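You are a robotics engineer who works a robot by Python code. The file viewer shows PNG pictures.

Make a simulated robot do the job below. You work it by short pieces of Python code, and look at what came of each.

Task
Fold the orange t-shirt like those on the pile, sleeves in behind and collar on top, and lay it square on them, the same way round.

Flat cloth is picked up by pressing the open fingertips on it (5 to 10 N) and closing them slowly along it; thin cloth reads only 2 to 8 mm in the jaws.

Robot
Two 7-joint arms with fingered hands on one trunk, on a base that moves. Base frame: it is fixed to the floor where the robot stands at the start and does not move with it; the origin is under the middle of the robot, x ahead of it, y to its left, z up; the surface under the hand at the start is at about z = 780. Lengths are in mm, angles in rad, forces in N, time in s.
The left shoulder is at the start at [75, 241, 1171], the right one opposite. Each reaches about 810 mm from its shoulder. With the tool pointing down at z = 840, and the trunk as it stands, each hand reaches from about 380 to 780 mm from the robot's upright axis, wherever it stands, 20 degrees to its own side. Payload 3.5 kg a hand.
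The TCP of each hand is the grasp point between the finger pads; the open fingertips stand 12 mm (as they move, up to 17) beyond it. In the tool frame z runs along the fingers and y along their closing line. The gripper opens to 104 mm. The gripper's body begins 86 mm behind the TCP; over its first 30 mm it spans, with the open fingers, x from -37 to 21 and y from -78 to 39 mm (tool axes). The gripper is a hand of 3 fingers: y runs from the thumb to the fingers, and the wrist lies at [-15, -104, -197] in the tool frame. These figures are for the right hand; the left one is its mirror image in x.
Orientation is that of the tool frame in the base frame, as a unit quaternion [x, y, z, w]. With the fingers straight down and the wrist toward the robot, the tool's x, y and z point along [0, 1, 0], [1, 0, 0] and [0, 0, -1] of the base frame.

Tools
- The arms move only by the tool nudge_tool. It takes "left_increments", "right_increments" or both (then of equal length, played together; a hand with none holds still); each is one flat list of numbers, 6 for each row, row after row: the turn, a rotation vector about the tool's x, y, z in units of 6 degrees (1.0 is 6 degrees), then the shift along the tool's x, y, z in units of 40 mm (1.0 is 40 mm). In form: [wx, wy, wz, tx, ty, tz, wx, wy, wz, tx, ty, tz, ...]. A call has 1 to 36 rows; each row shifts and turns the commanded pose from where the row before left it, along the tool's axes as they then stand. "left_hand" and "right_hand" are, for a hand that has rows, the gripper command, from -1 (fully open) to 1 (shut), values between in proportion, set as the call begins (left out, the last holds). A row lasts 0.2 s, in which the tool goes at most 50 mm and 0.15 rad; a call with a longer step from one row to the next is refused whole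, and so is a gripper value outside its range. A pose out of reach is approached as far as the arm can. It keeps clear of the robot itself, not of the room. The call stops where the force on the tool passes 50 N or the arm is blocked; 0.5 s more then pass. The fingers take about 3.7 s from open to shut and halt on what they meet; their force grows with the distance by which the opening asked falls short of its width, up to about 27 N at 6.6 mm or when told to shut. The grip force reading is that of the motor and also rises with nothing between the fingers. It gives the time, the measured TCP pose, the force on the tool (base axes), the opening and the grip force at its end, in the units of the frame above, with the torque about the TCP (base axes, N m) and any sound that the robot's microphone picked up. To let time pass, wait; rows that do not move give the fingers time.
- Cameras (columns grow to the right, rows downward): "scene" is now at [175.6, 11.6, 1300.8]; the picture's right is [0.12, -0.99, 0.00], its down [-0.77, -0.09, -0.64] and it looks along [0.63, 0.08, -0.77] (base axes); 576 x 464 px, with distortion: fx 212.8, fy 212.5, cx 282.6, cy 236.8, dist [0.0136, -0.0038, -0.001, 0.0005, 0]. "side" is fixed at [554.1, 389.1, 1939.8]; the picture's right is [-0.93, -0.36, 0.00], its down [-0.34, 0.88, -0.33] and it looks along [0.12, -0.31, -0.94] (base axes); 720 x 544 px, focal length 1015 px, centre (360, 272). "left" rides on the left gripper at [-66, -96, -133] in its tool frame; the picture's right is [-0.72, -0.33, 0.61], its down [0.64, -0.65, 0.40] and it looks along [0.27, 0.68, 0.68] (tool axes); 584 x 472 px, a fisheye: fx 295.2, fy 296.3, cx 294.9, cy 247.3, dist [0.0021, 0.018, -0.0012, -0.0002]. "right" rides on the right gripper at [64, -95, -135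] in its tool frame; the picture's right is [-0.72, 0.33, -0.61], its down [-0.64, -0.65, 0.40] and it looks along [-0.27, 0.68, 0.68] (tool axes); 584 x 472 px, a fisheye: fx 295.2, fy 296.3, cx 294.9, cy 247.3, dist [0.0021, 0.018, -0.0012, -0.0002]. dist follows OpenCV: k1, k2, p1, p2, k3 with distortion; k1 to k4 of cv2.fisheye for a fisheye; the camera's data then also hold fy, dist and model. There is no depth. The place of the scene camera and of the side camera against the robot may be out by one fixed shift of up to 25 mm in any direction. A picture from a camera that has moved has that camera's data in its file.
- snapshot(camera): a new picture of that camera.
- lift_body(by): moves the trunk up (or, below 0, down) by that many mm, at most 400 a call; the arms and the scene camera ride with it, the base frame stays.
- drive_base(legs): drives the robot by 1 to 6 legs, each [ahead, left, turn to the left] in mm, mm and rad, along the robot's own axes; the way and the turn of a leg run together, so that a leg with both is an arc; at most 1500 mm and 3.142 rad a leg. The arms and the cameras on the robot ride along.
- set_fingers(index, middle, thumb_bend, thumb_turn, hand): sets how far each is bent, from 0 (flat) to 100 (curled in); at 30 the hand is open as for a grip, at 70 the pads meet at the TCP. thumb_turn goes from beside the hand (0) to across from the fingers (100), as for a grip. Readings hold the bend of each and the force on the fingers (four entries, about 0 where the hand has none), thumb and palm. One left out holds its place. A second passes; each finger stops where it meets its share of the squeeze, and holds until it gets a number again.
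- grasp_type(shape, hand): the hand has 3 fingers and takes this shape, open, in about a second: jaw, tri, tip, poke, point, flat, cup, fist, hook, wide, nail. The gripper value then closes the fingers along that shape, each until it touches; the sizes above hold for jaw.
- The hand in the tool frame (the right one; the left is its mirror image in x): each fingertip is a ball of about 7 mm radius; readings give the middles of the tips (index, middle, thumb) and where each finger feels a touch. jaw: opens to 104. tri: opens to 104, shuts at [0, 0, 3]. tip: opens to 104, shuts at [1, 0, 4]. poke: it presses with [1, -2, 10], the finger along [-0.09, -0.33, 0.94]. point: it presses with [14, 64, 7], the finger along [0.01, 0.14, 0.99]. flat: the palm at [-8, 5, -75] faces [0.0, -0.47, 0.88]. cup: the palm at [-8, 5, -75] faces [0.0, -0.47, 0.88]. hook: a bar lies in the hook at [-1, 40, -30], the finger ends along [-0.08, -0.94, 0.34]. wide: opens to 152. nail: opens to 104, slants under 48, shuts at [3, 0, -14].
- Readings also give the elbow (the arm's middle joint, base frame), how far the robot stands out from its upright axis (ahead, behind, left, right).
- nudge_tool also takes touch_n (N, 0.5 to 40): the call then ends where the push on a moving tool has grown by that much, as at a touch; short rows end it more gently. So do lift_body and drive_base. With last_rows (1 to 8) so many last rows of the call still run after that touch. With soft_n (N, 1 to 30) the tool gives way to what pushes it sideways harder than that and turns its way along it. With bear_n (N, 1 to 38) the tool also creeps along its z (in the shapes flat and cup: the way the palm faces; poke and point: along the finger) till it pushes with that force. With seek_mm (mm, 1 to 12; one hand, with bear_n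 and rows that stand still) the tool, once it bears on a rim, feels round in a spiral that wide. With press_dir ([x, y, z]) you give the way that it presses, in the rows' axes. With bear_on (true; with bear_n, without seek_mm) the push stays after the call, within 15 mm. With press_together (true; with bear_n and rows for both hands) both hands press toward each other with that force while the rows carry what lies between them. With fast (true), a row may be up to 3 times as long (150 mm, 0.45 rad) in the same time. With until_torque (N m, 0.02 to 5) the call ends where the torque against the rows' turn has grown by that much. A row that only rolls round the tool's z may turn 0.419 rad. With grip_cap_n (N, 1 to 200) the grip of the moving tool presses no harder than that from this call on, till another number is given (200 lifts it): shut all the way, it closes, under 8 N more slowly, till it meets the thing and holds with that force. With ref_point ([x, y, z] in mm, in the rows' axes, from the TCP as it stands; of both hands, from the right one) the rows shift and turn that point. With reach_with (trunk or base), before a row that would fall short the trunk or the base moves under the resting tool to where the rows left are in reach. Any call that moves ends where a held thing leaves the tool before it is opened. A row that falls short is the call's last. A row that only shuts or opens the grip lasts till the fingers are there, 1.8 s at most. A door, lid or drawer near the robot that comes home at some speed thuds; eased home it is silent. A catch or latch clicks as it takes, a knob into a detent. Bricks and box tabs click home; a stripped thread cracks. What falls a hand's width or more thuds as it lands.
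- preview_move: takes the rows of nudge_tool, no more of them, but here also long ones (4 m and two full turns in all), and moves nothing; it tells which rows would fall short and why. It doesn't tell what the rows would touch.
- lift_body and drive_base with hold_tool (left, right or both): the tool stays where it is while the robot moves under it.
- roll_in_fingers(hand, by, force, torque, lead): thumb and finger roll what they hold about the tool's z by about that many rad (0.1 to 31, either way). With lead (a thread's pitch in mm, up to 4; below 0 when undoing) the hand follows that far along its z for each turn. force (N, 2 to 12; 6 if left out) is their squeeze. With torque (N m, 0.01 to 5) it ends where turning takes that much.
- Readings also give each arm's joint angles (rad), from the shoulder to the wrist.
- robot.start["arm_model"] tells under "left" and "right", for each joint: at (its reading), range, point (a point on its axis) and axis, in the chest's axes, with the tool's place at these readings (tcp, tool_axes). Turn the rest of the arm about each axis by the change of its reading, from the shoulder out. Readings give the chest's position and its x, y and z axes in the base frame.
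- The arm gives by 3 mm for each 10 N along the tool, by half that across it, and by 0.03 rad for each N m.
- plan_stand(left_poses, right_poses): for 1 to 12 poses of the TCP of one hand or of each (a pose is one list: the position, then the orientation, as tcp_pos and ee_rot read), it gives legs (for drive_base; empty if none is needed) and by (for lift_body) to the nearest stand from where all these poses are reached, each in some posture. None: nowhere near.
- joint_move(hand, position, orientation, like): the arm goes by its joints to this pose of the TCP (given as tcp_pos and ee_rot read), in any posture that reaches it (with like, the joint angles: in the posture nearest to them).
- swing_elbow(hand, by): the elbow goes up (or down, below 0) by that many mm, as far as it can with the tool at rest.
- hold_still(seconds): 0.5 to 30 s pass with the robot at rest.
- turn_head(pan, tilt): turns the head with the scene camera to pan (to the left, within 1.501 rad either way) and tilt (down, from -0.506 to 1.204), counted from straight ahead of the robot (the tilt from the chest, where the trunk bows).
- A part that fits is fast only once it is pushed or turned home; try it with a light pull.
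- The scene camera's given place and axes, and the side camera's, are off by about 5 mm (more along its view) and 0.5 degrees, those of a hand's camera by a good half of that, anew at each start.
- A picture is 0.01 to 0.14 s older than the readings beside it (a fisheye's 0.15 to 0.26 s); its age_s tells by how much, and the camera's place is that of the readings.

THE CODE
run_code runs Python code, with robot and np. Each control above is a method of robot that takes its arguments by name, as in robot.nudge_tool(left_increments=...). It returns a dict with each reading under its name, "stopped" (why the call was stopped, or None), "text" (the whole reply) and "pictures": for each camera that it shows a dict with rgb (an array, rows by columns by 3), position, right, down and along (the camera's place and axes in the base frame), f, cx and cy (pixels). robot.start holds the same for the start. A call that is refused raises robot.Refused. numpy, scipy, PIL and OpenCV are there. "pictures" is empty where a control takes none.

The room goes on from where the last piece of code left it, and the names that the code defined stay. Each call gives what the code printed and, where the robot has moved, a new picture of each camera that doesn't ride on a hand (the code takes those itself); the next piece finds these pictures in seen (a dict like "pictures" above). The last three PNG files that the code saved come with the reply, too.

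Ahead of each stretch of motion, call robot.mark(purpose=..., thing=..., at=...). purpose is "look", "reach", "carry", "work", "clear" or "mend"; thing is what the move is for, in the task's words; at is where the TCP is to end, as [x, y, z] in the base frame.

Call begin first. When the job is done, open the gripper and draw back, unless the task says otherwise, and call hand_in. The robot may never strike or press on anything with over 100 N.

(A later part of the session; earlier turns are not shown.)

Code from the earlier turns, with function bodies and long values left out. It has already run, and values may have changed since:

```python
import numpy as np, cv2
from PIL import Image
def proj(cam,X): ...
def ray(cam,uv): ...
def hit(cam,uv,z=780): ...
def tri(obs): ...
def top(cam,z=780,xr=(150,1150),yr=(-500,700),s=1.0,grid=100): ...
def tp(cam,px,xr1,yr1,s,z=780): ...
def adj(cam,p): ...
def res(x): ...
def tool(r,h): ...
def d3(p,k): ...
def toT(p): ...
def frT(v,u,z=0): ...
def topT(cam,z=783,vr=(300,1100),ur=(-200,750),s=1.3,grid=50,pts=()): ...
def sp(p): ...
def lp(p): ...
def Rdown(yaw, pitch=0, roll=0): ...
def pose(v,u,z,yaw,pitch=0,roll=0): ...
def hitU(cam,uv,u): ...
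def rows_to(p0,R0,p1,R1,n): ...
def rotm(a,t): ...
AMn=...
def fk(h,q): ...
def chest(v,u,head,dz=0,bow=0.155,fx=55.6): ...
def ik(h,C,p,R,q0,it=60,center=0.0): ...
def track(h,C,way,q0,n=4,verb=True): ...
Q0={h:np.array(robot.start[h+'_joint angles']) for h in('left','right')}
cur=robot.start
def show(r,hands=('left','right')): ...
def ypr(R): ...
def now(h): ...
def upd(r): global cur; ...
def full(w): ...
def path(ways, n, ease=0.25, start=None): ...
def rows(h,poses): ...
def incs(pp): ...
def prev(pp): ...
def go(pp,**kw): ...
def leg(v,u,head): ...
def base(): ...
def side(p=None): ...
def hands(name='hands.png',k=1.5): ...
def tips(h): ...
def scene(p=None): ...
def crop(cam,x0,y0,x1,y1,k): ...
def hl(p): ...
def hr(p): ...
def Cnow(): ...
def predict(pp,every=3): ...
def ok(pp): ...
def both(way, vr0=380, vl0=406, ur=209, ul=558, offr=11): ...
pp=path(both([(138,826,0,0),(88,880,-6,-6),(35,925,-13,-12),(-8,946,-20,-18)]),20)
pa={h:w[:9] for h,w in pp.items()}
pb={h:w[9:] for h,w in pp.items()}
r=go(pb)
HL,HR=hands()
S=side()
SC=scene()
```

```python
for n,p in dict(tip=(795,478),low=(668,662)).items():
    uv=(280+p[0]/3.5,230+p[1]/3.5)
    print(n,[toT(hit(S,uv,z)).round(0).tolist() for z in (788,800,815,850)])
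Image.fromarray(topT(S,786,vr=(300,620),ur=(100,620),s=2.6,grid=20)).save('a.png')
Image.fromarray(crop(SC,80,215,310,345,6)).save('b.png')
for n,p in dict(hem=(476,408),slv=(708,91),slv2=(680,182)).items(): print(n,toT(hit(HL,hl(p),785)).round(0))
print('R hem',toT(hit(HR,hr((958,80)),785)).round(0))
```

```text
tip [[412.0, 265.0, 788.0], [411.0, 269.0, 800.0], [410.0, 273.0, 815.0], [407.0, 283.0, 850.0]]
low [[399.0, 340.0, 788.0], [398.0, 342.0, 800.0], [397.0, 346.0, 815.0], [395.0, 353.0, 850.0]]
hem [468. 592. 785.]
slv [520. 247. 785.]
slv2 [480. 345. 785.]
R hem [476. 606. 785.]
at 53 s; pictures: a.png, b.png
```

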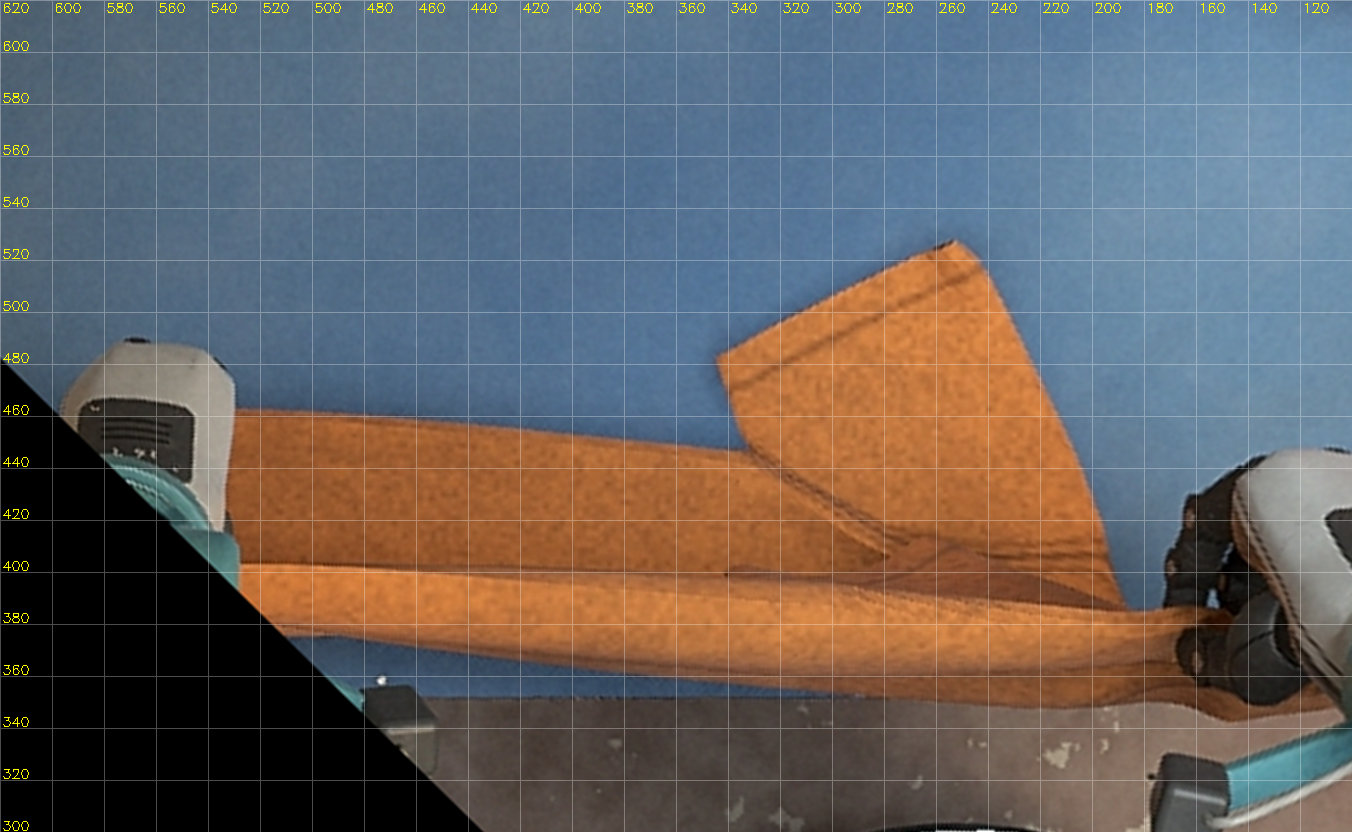

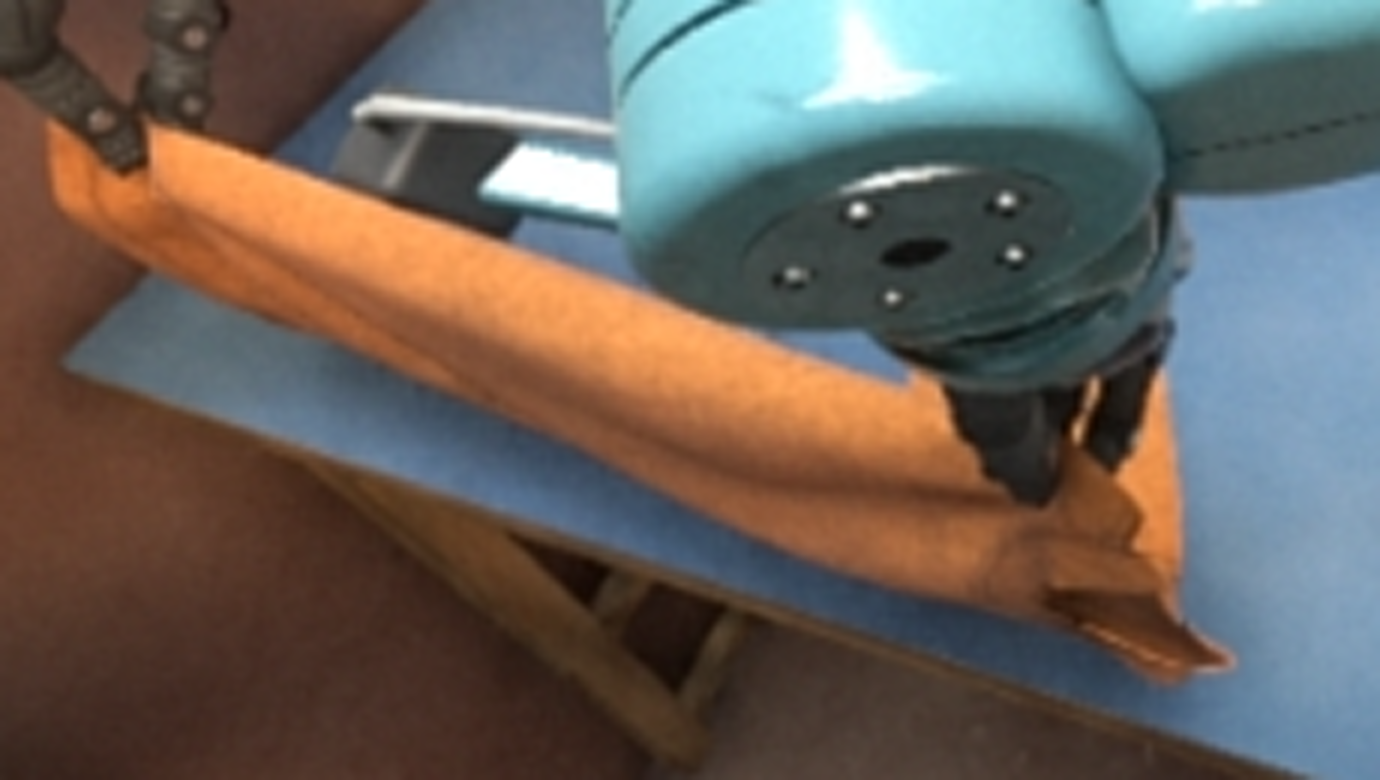

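```python
pp=path(both([(-22,944,-24,-21),(-19,937,-24,-22),(15,930,-24,-24),(55,899,-24,-27),(88,868,-24,-30)]),18,ease=0.15)
prev(pp)
if ok(pp):
    r=go(pp)
    HL,HR=hands();S=side();SC=scene()
    Image.fromarray(topT(S,786,vr=(300,620),ur=(100,620),s=2.6,grid=20)).save('a.png')
```

```text
right_increments max step 10.8 mm 1.9 deg
left_increments max step 10.8 mm 1.5 deg
every row is in reach
t 60.8 stopped None
  left [494.1 563.  868.6] ypr [ -3.8 -29.8   0.5] F [-2.6, 0.0, -0.1] w 0.0 gf 27.0 elb [ 230.  554. 1029.] q [ 0.94  0.76 -0.47  1.35  0.91 -1.74 -0.07]
  right [459.4 213.6 872.8] ypr [ -3.9 -23.7  -0.1] F [0.0, 0.9, 0.1] w 9.9 gf 27.1 elb [ 463.  -77. 1132.] q [ 1.61  0.03 -1.69  1.6   1.22 -1.51  1.84]
at 62 s; pictures: scene, side, hands.png, a.png
```

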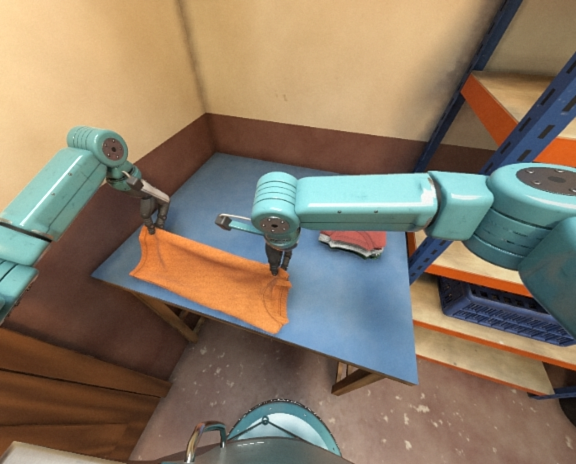

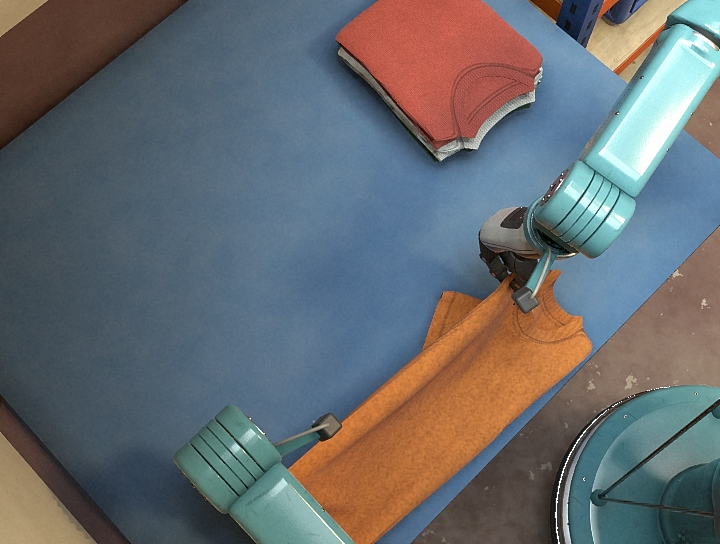

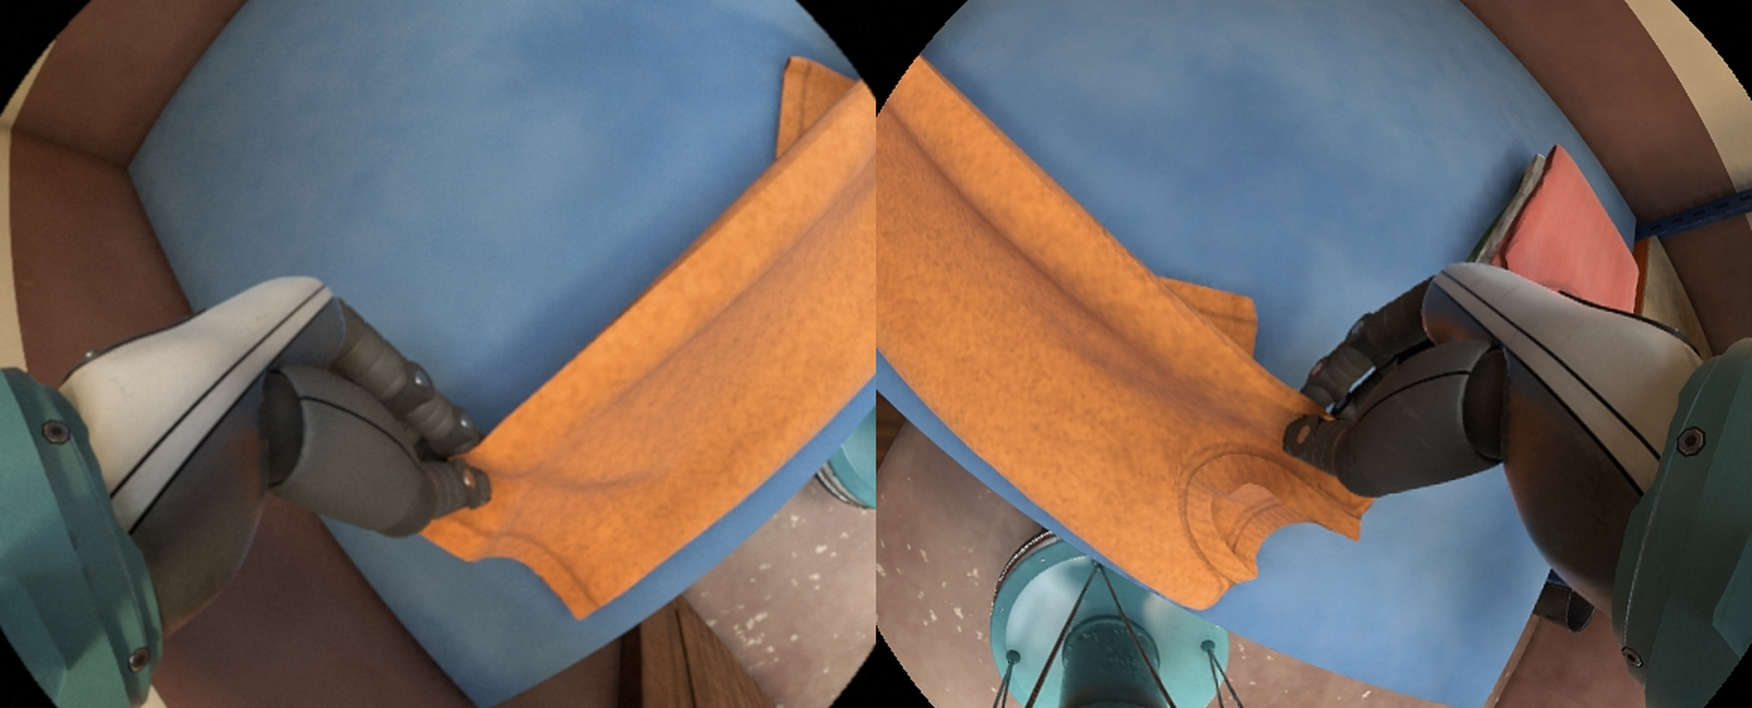

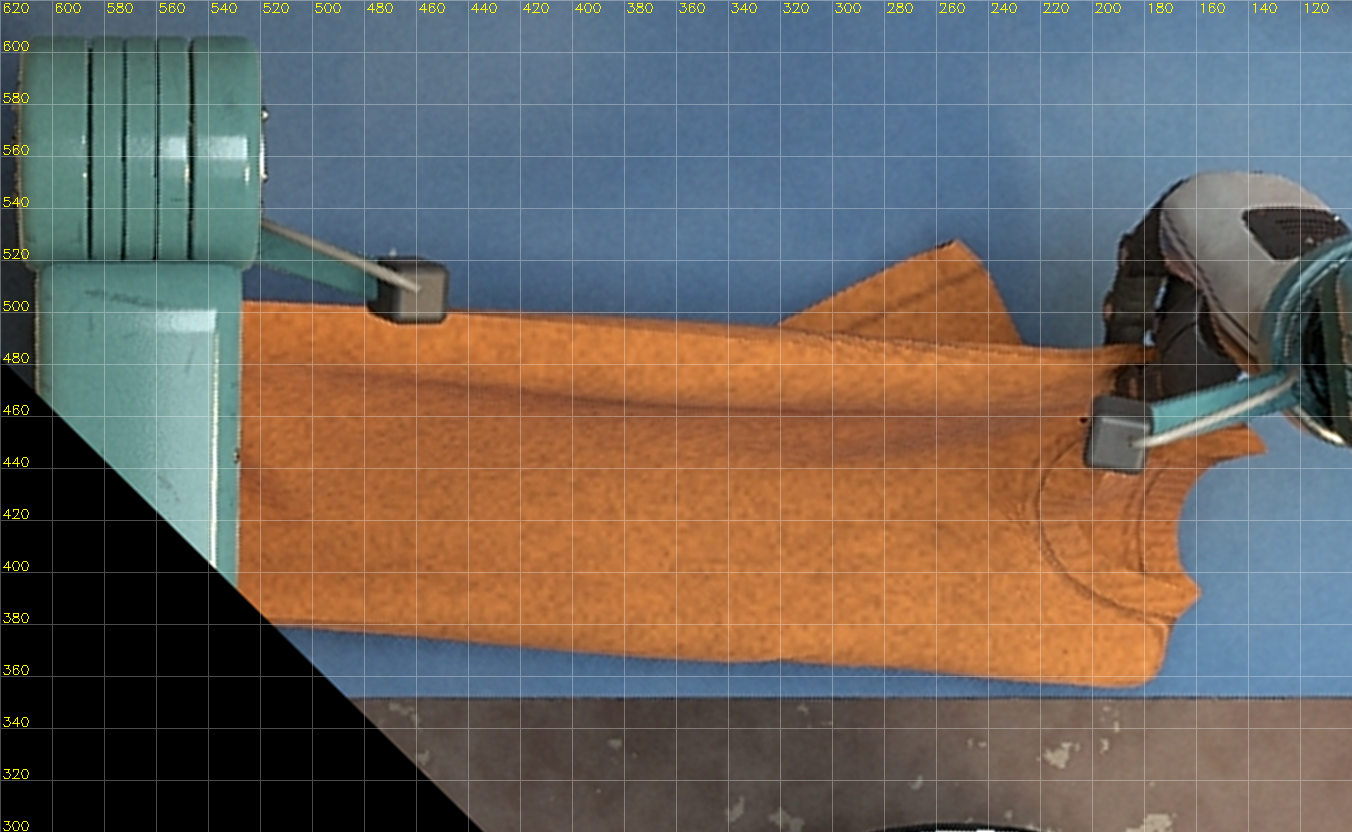

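```python
pp=path(both([(92,851,-24,-31),(113,831,-24,-32),(132,814,-24,-31),(142,804,-23,-29)]),11,ease=0.2)
prev(pp)
if ok(pp):
    r=go(pp)
    HL,HR=hands();S=side();SC=scene()
    Image.fromarray(topT(S,790,vr=(300,620),ur=(100,620),s=2.6,grid=20)).save('a.png')
```

```text
right_increments max step 10.0 mm 0.6 deg
left_increments max step 9.8 mm 1.1 deg
every row is in reach
t 68.0 stopped None
  left [547.8 559.1 803.5] ypr [ -4.3 -29.   -0.4] F [-2.4, -0.3, 0.4] w 0.0 gf 26.7 elb [ 281.  513. 1028.] q [ 1.06  0.57 -0.55  0.91  0.81 -1.51 -0.22]
  right [511.6 210.4 808. ] ypr [ -4.1 -23.1   0.1] F [0.0, 0.8, 0.9] w 9.9 gf 27.0 elb [ 456.  -73. 1100.] q [ 1.51  0.01 -1.76  1.34  1.15 -1.35  1.67]
at 69 s; pictures: scene, side, hands.png, a.png
```

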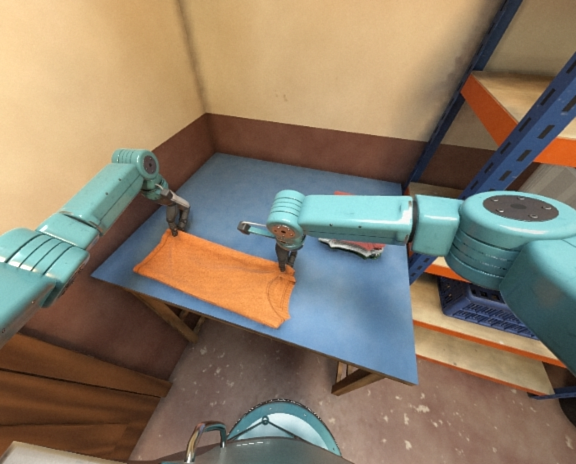

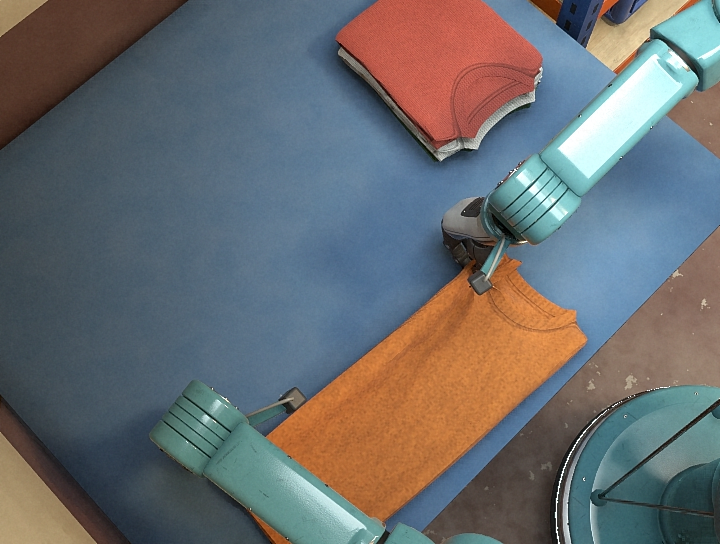

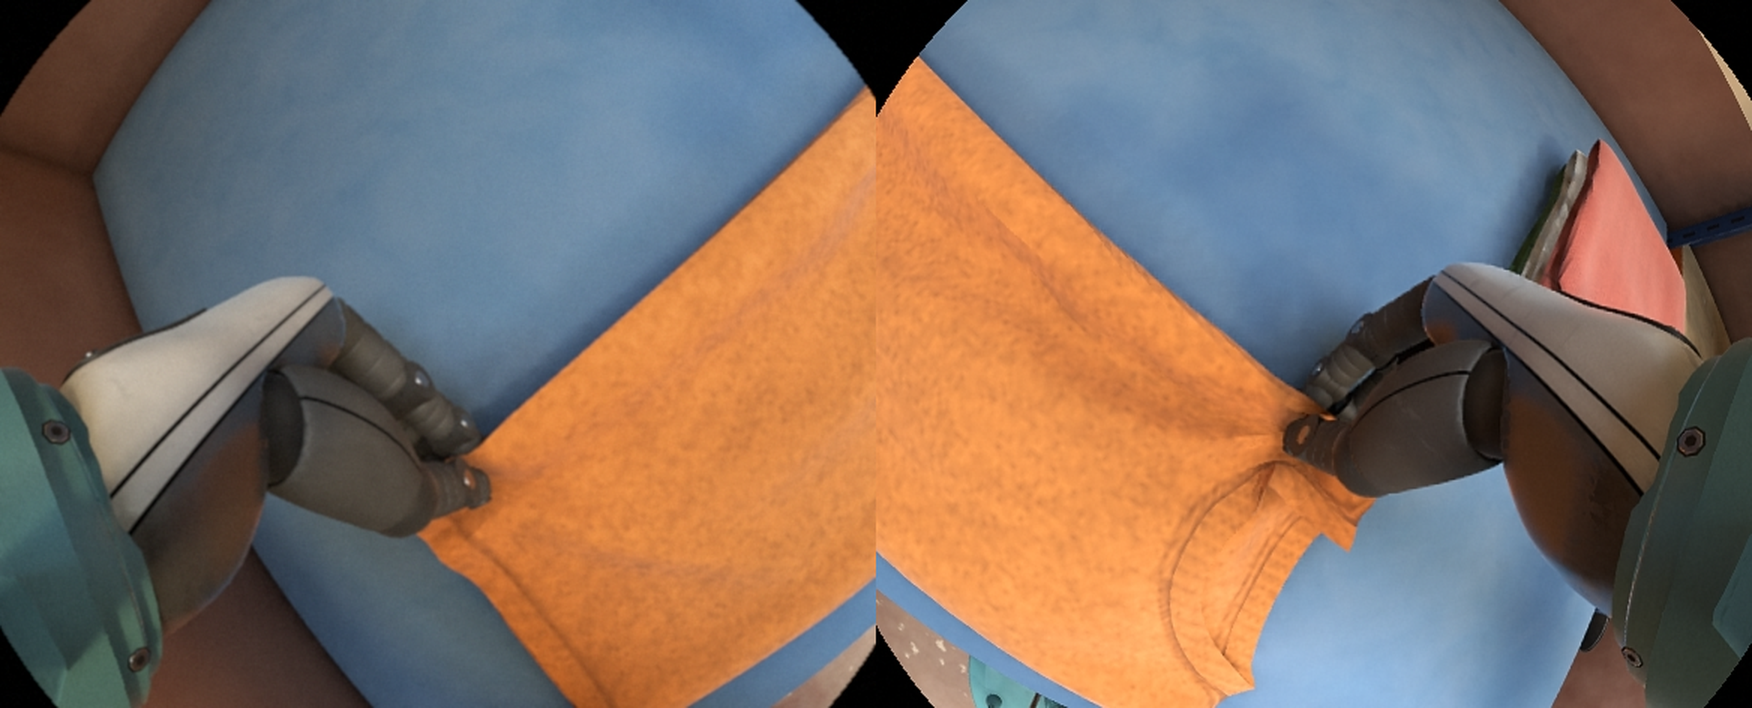

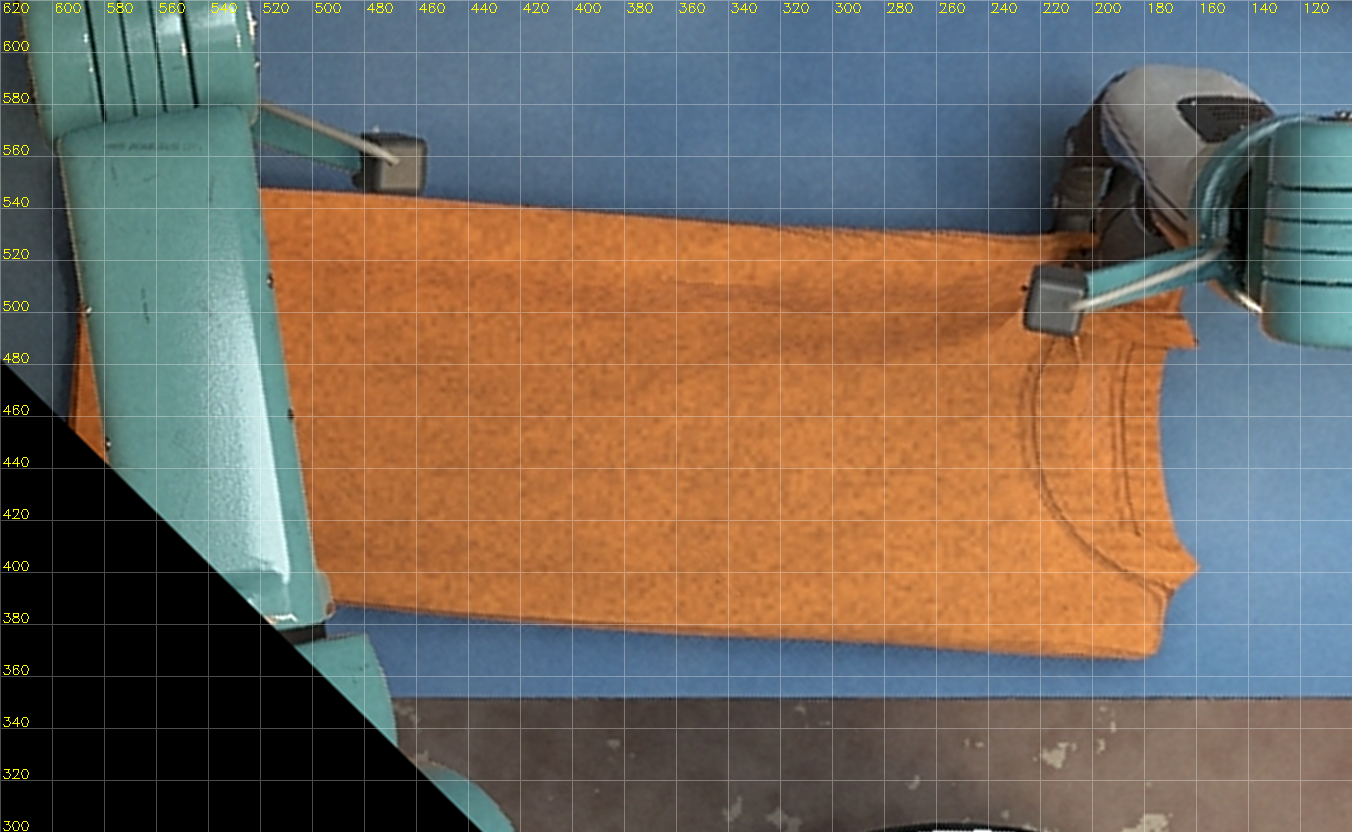

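```python
QN={h:np.array(cur[h+'_joint angles']) for h in('left','right')}
def interp(ws,n=5):
    out=[];ws=[full(w) for w in ws]
    for a,b in zip(ws[:-1],ws[1:]): out+=[a+(b-a)*k/n for k in range(1,n+1)]
    return [ws[0]]+out
def evalst(st,ways,q0s,verb=False):
    C=chest(*st);res={}
    for h,ws in ways.items():
        q=np.array(q0s[h]);worst=0;marg=9;ah=1e9;info=[]
        for w in interp(ws,3):
            q,e,er,pts=ik(h,C,frT(*w[:3]),Rdown(*w[3:]),q,it=80)
            worst=max(worst,e+100*er);m=AMn[h]['rng'];marg=min(marg,(q-m[:,0]).min(),(m[:,1]-q).min())
            a=np.radians(st[2]);ah=min(ah,(toT(pts[5])[:2]-st[:2])@[np.cos(a),np.sin(a)]);info.append((w,q,pts))
        res[h]=(worst,marg,ah,info)
    return res
pick={'left':[(400,386,880,68,0,-10),(400,386,797,68,0,-10),(400,386,1050,68,0,-10)],'right':[(538,377,880,88),(538,377,797,88),(538,377,1050,88)]}
for st in [(100,30,45,0),(100,60,40,0),(110,80,35,0),(90,90,30,0),(120,40,35,0),(80,60,50,0)]:
    R_=evalst(np.array(st,float),pick,Q0)
    print(st,{h:(round(v[0]),round(v[1],2),round(v[2]),v[3][3][1].round(2).tolist(),toT(v[3][3][2][3]).round(0).tolist(),v[3][-1][1][[3,5]].round(2).tolist()) for h,v in R_.items()})
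print(Rdown(0,0,10).round(2),toT(Rdown(0,0,10)@[0,0,-100]))
place={'left':[(625,118,1055,-21,0,-10),(730,112,950,-21,-5,-10),(830,107,862,-21,-8,-10)],'right':[(618,-20,1055,-3),(723,-26,950,-3,-5),(823,-31,862,-3,-8)]}
for st in [(180,200,-8,0),(180,170,0,0),(190,230,-12,0),(170,140,-5,0),(190,200,-5,-50)]:
    R_=evalst(np.array(st,float),place,Q0)
    print(st,{h:(round(v[0]),round(v[1],2),round(v[2]),v[3][-1][1].round(2).tolist(),toT(v[3][-1][2][3]).round(0).tolist(),toT(v[3][-1][2][5]).round(0).tolist()) for h,v in R_.items()})
```

```text
(100, 30, 45, 0) {'left': (0, np.float64(0.03), 348, [0.82, 0.31, -1.23, 1.91, 0.08, -1.72, 1.67], [70.0, 436.0, 945.0], [2.08, -1.97]), 'right': (0, np.float64(0.65), 489, [1.14, 0.5, -1.3, 1.52, 0.9, -0.89, 0.28], [575.0, -5.0, 1024.0], [1.68, -1.36])}
(100, 60, 40, 0) {'left': (0, np.float64(0.03), 324, [1.05, 0.4, -1.52, 2.0, 0.26, -1.78, 2.03], [119.0, 507.0, 991.0], [2.18, -1.98]), 'right': (0, np.float64(0.65), 480, [1.15, 0.46, -1.33, 1.54, 0.92, -0.89, 0.24], [567.0, -6.0, 1022.0], [1.69, -1.35])}
(110, 80, 35, 0) {'left': (0, np.float64(0.03), 299, [1.23, 0.44, -1.77, 2.11, 0.39, -1.81, 2.34], [178.0, 547.0, 1031.0], [2.3, -1.98]), 'right': (0, np.float64(0.66), 470, [1.16, 0.4, -1.36, 1.54, 0.92, -0.9, 0.23], [564.0, -6.0, 1020.0], [1.69, -1.35])}
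(90, 90, 30, 0) {'left': (0, np.float64(0.03), 304, [1.29, 0.46, -1.82, 2.11, 0.46, -1.81, 2.45], [201.0, 557.0, 1046.0], [2.3, -1.98]), 'right': (0, np.float64(0.69), 489, [1.19, 0.3, -1.37, 1.4, 1.02, -0.87, 0.07], [530.0, -6.0, 1024.0], [1.56, -1.31])}
(120, 40, 35, 0) {'left': (0, np.float64(0.03), 313, [1.02, 0.59, -1.51, 2.15, 0.25, -1.78, 2.08], [128.0, 515.0, 999.0], [2.33, -1.98]), 'right': (0, np.float64(0.66), 485, [1.18, 0.26, -1.37, 1.39, 0.92, -0.89, 0.21], [561.0, -6.0, 1022.0], [1.55, -1.34])}
(80, 60, 50, 0) {'left': (0, np.float64(0.03), 341, [0.9, 0.13, -1.33, 1.76, 0.09, -1.7, 1.69], [71.0, 439.0, 952.0], [1.92, -1.96]), 'right': (0, np.float64(0.63), 464, [1.07, 0.74, -1.26, 1.69, 0.9, -0.86, 0.31], [580.0, -4.0, 1032.0], [1.84, -1.37])}
[[ 0.41  0.91  0.07]
 [ 0.89 -0.42  0.16]
 [ 0.17  0.   -0.98]] [-8.71820118e-16 -1.73648178e+01  9.84807753e+01]
(180, 200, -8, 0) {'left': (0, np.float64(0.14), 361, [1.33, 0.01, -1.05, 0.8, 0.84, -1.11, 0.53], [566.0, 365.0, 1067.0], [776.0, 180.0, 1066.0]), 'right': (0, np.float64(0.14), 362, [1.33, 0.29, -1.12, 1.02, 0.8, -1.2, 0.58], [487.0, -149.0, 1067.0], [746.0, -42.0, 1072.0])}
(180, 170, 0, 0) {'left': (0, np.float64(0.16), 365, [1.4, -0.23, -0.98, 0.44, 0.87, -1.01, 0.28], [533.0, 317.0, 1093.0], [776.0, 180.0, 1066.0]), 'right': (0, np.float64(0.04), 333, [1.25, 0.49, -1.08, 1.27, 0.76, -1.29, 0.73], [509.0, -190.0, 1056.0], [746.0, -42.0, 1072.0])}
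(190, 230, -12, 0) {'left': (0, np.float64(0.11), 353, [1.32, 0.08, -1.1, 0.92, 0.83, -1.13, 0.66], [590.0, 390.0, 1062.0], [776.0, 180.0, 1066.0]), 'right': (0, np.float64(0.2), 370, [1.34, 0.25, -1.12, 0.95, 0.84, -1.17, 0.49], [479.0, -127.0, 1071.0], [746.0, -42.0, 1072.0])}
(170, 140, -5, 0) {'left': (0, np.float64(0.09), 368, [1.28, 0.04, -0.9, 0.82, 0.79, -1.15, 0.37], [544.0, 337.0, 1056.0], [776.0, 180.0, 1066.0]), 'right': (0, np.float64(0.03), 356, [1.33, 0.24, -1.14, 1.01, 0.76, -1.23, 0.69], [500.0, -176.0, 1068.0], [746.0, -42.0, 1072.0])}
(190, 200, -5, -50) {'left': (0, np.float64(0.11), 354, [1.42, -0.04, -1.07, 0.83, 0.89, -1.19, 0.55], [572.0, 371.0, 1042.0], [776.0, 180.0, 1066.0]), 'right': (0, np.float64(0.03), 342, [1.36, 0.44, -1.07, 1.25, 0.84, -1.35, 0.65], [503.0, -175.0, 1031.0], [746.0, -42.0, 1072.0])}
at 69 s; pictures: none, as the robot has not moved
```

```python
def carry_over(w,sfrom,sto):
    w=full(w).copy();a=np.radians(sto[2]-sfrom[2]);c,s=np.cos(a),np.sin(a);d=w[:2]-np.array(sfrom[:2])
    w[:2]=np.array(sto[:2])+[c*d[0]-s*d[1],s*d[0]+c*d[1]];w[3]+=sto[2]-sfrom[2];return w
S1=(95,60,40);B0=base()
for yl,yr,rl,rr_ in [(0,0,0,0),(8,8,0,0),(12,12,0,0),(16,16,0,0),(6,6,6,6),(8,8,8,4),(10,10,8,4),(0,0,10,10),(0,0,14,14),(12,12,8,8)]:
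    wl=carry_over((402,386,885,86-yl,0,-rl),S1,B0);wr=carry_over((537,377,885,86+yr,0,rr_),S1,B0)
    pp=path({'left':[(550,555,850,0,-18),(510,380,890,20,-5,-rl/2),wl],'right':[(515,210,850,0,-14),(555,165,890,30,-4,rr_/2),wr]},18)
    print((yl,yr,rl,rr_),robot.preview_move(**incs(pp))['text'].split('\n')[0][:150])
print(wl,wr)
```

```text
(0, 0, 0, 0) every row is in reach
(8, 8, 0, 0) every row is in reach
(12, 12, 0, 0) every row is in reach
(16, 16, 0, 0) every row is in reach
(6, 6, 6, 6) every row is in reach
(8, 8, 8, 4) every row is in reach
(10, 10, 8, 4) every row is in reach
(0, 0, 10, 10) every row is in reach
(0, 0, 14, 14) every row is in reach
(12, 12, 8, 8) every row is in reach
[483.66979896 205.42428163 885.          44.           0.
  -8.        ] [596.08322847 130.130053   885.          68.           0.
   8.        ]
at 74 s; pictures: scene, side
```

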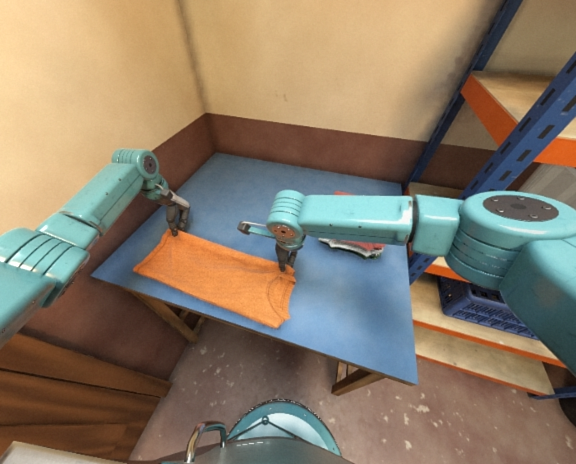

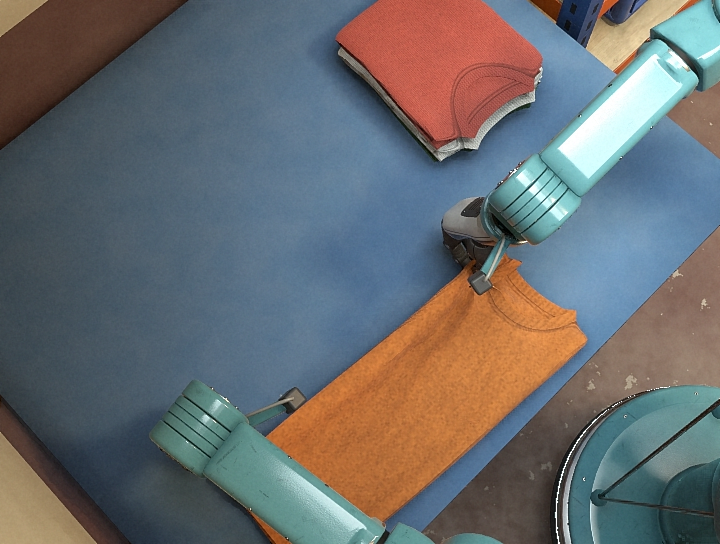

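```python
robot.mark(purpose='clear',thing='orange t-shirt',at=[float(a) for a in frT(520,210,850)])
l,rr=now('left'),now('right')
pp={'left':np.array([l+[d,0,z,0,0,0] for d,z in [(0,0),(1,.5),(3,1),(4,2),(6,5)]]),'right':np.array([rr+[d,0,z,0,0,0] for d,z in [(1,0),(3,0),(6,0),(9,1),(11,3)]])}
r=go(pp,left_hand=0.45,right_hand=0.45)
wl=carry_over((402,386,885,86-13,0,-9),S1,B0);wr=carry_over((537,377,885,86+4,0,3),S1,B0)
robot.mark(purpose='reach',thing='orange t-shirt: middle fold line',at=[float(a) for a in frT(537,377,798)])
pp=path({'left':[(558,558,845,-2,-22),(515,380,892,18,-6,-4),wl],'right':[(526,210,845,-2,-18),(556,168,890,28,-5,1),wr]},18)
prev(pp)
if ok(pp):
    r=go(pp,left_hand=0.0,right_hand=0.0)
    S=side();Image.fromarray(topT(S,792,vr=(300,620),ur=(100,620),s=2.6,grid=20)).save('a.png')
    HL,HR=hands()
```

```text
t 75.9 stopped None
  left [553.9 559.7 808.8] ypr [ -4.1 -29.   -0.4] F [-1.9, -0.4, 0.0] w 29.2 gf 0.1 elb [ 288.  510. 1033.] q [ 1.09  0.56 -0.56  0.87  0.8  -1.51 -0.24]
  right [522.2 210.4 811.5] ypr [ -4.1 -23.1   0.1] F [0.2, 0.9, 0.2] w 29.2 gf 0.1 elb [ 456.  -72. 1102.] q [ 1.51  0.01 -1.75  1.3   1.16 -1.35  1.63]
left_increments max step 34.9 mm 4.1 deg
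right_increments max step 14.0 mm 5.3 deg
every row is in reach
t 79.8 stopped None
  left [483.2 204.5 884.4] ypr [42.8 -0.  -8.9] F [0.6, 0.9, 0.7] w 50.0 gf 0.1 elb [ 338.  442. 1042.] q [ 1.26  0.33 -1.47  2.09  0.52 -2.01  2.13]
  right [596.5 130.1 885.2] ypr [60.   0.1  3.1] F [0.3, 0.4, 0.1] w 49.6 gf 0.1 elb [ 465. -222. 1161.] q [ 1.72  0.51 -1.86  1.63  1.38 -0.65  0.36]
at 80 s; pictures: scene, side, a.png, hands.png
```

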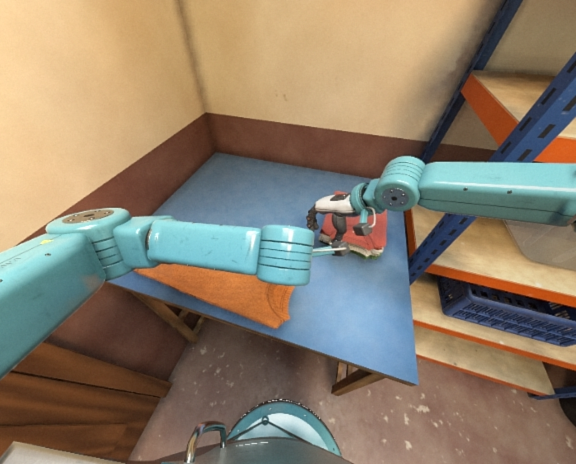

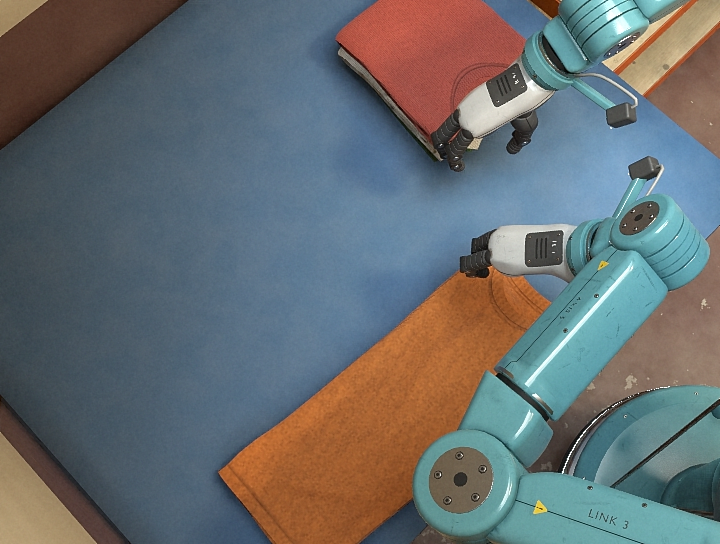

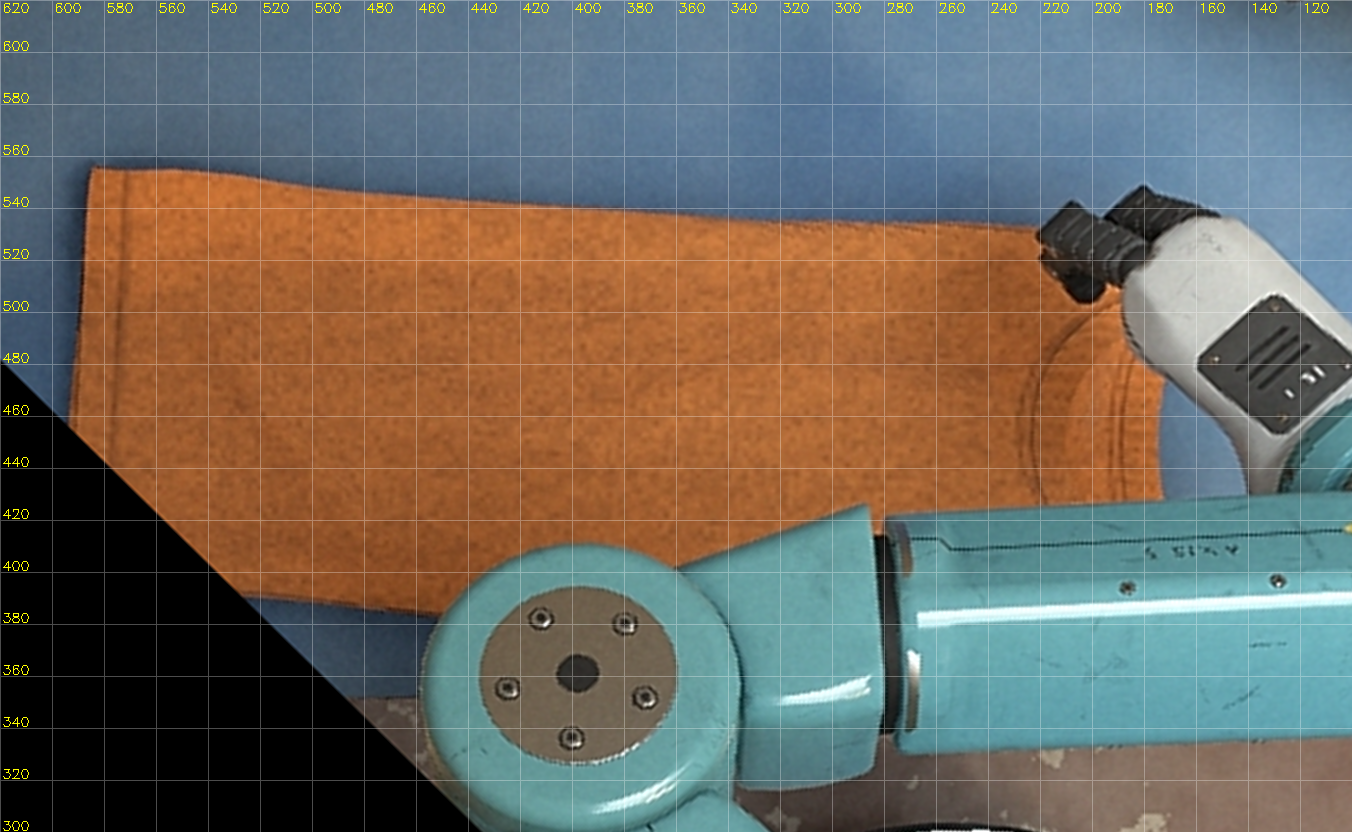

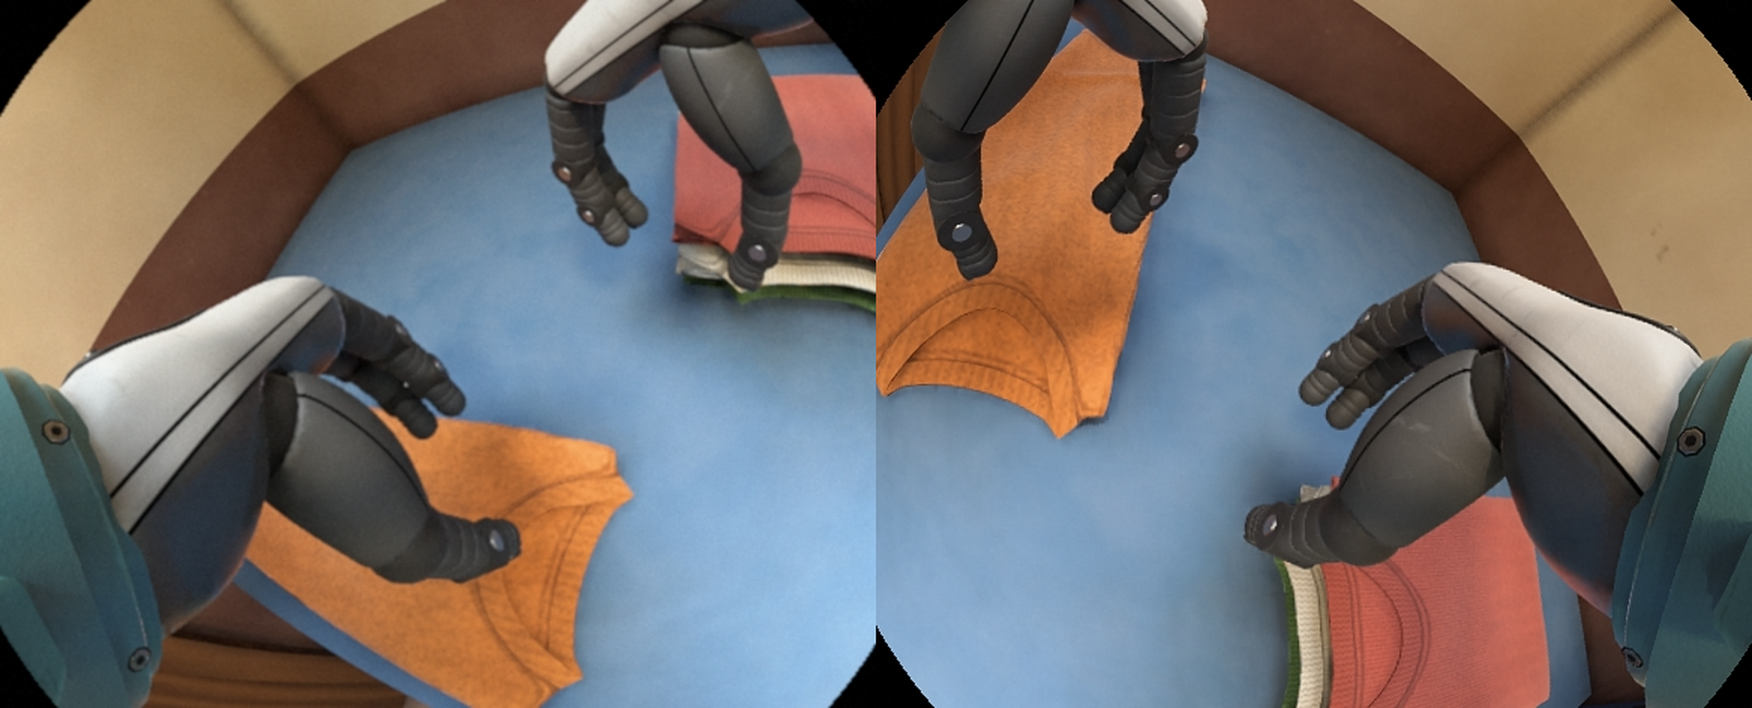

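```python
L=leg(*S1);print(L)
r=upd(robot.drive_base(legs=[L]));show(r);print(base())
S=side();HL,HR=hands()
Image.fromarray(topT(S,793,vr=(300,620),ur=(100,620),s=2.6,grid=20)).save('a.png')
a=topT(HL,793,vr=(330,600),ur=(250,640),s=2.2,grid=20,pts=tips('left')+tips('right'))
b=topT(HR,793,vr=(330,600),ur=(250,640),s=2.2,grid=20,pts=tips('left')+tips('right'))
Image.fromarray(np.hstack([a,b])).save('chk.png')
```

```text
[29.808890956223298, -32.393927219088724, 0.5239553844203813]
t 81.8 stopped None
  left [403.3 383.6 884.6] ypr [72.5 -0.1 -9. ] F [0.5, 0.5, 0.6] w 50.0 gf 0.0 elb [ 159.  518. 1041.] q [ 1.26  0.33 -1.46  2.09  0.52 -2.01  2.13]
  right [538.8 375.1 885.3] ypr [89.7  0.   3.1] F [0.1, 0.8, -0.2] w 49.6 gf 0.1 elb [ 600.    5. 1162.] q [ 1.72  0.51 -1.86  1.63  1.38 -0.65  0.37]
[92.  57.1 39.9]
at 82 s; pictures: scene, side, hands.png, a.png, chk.png
```

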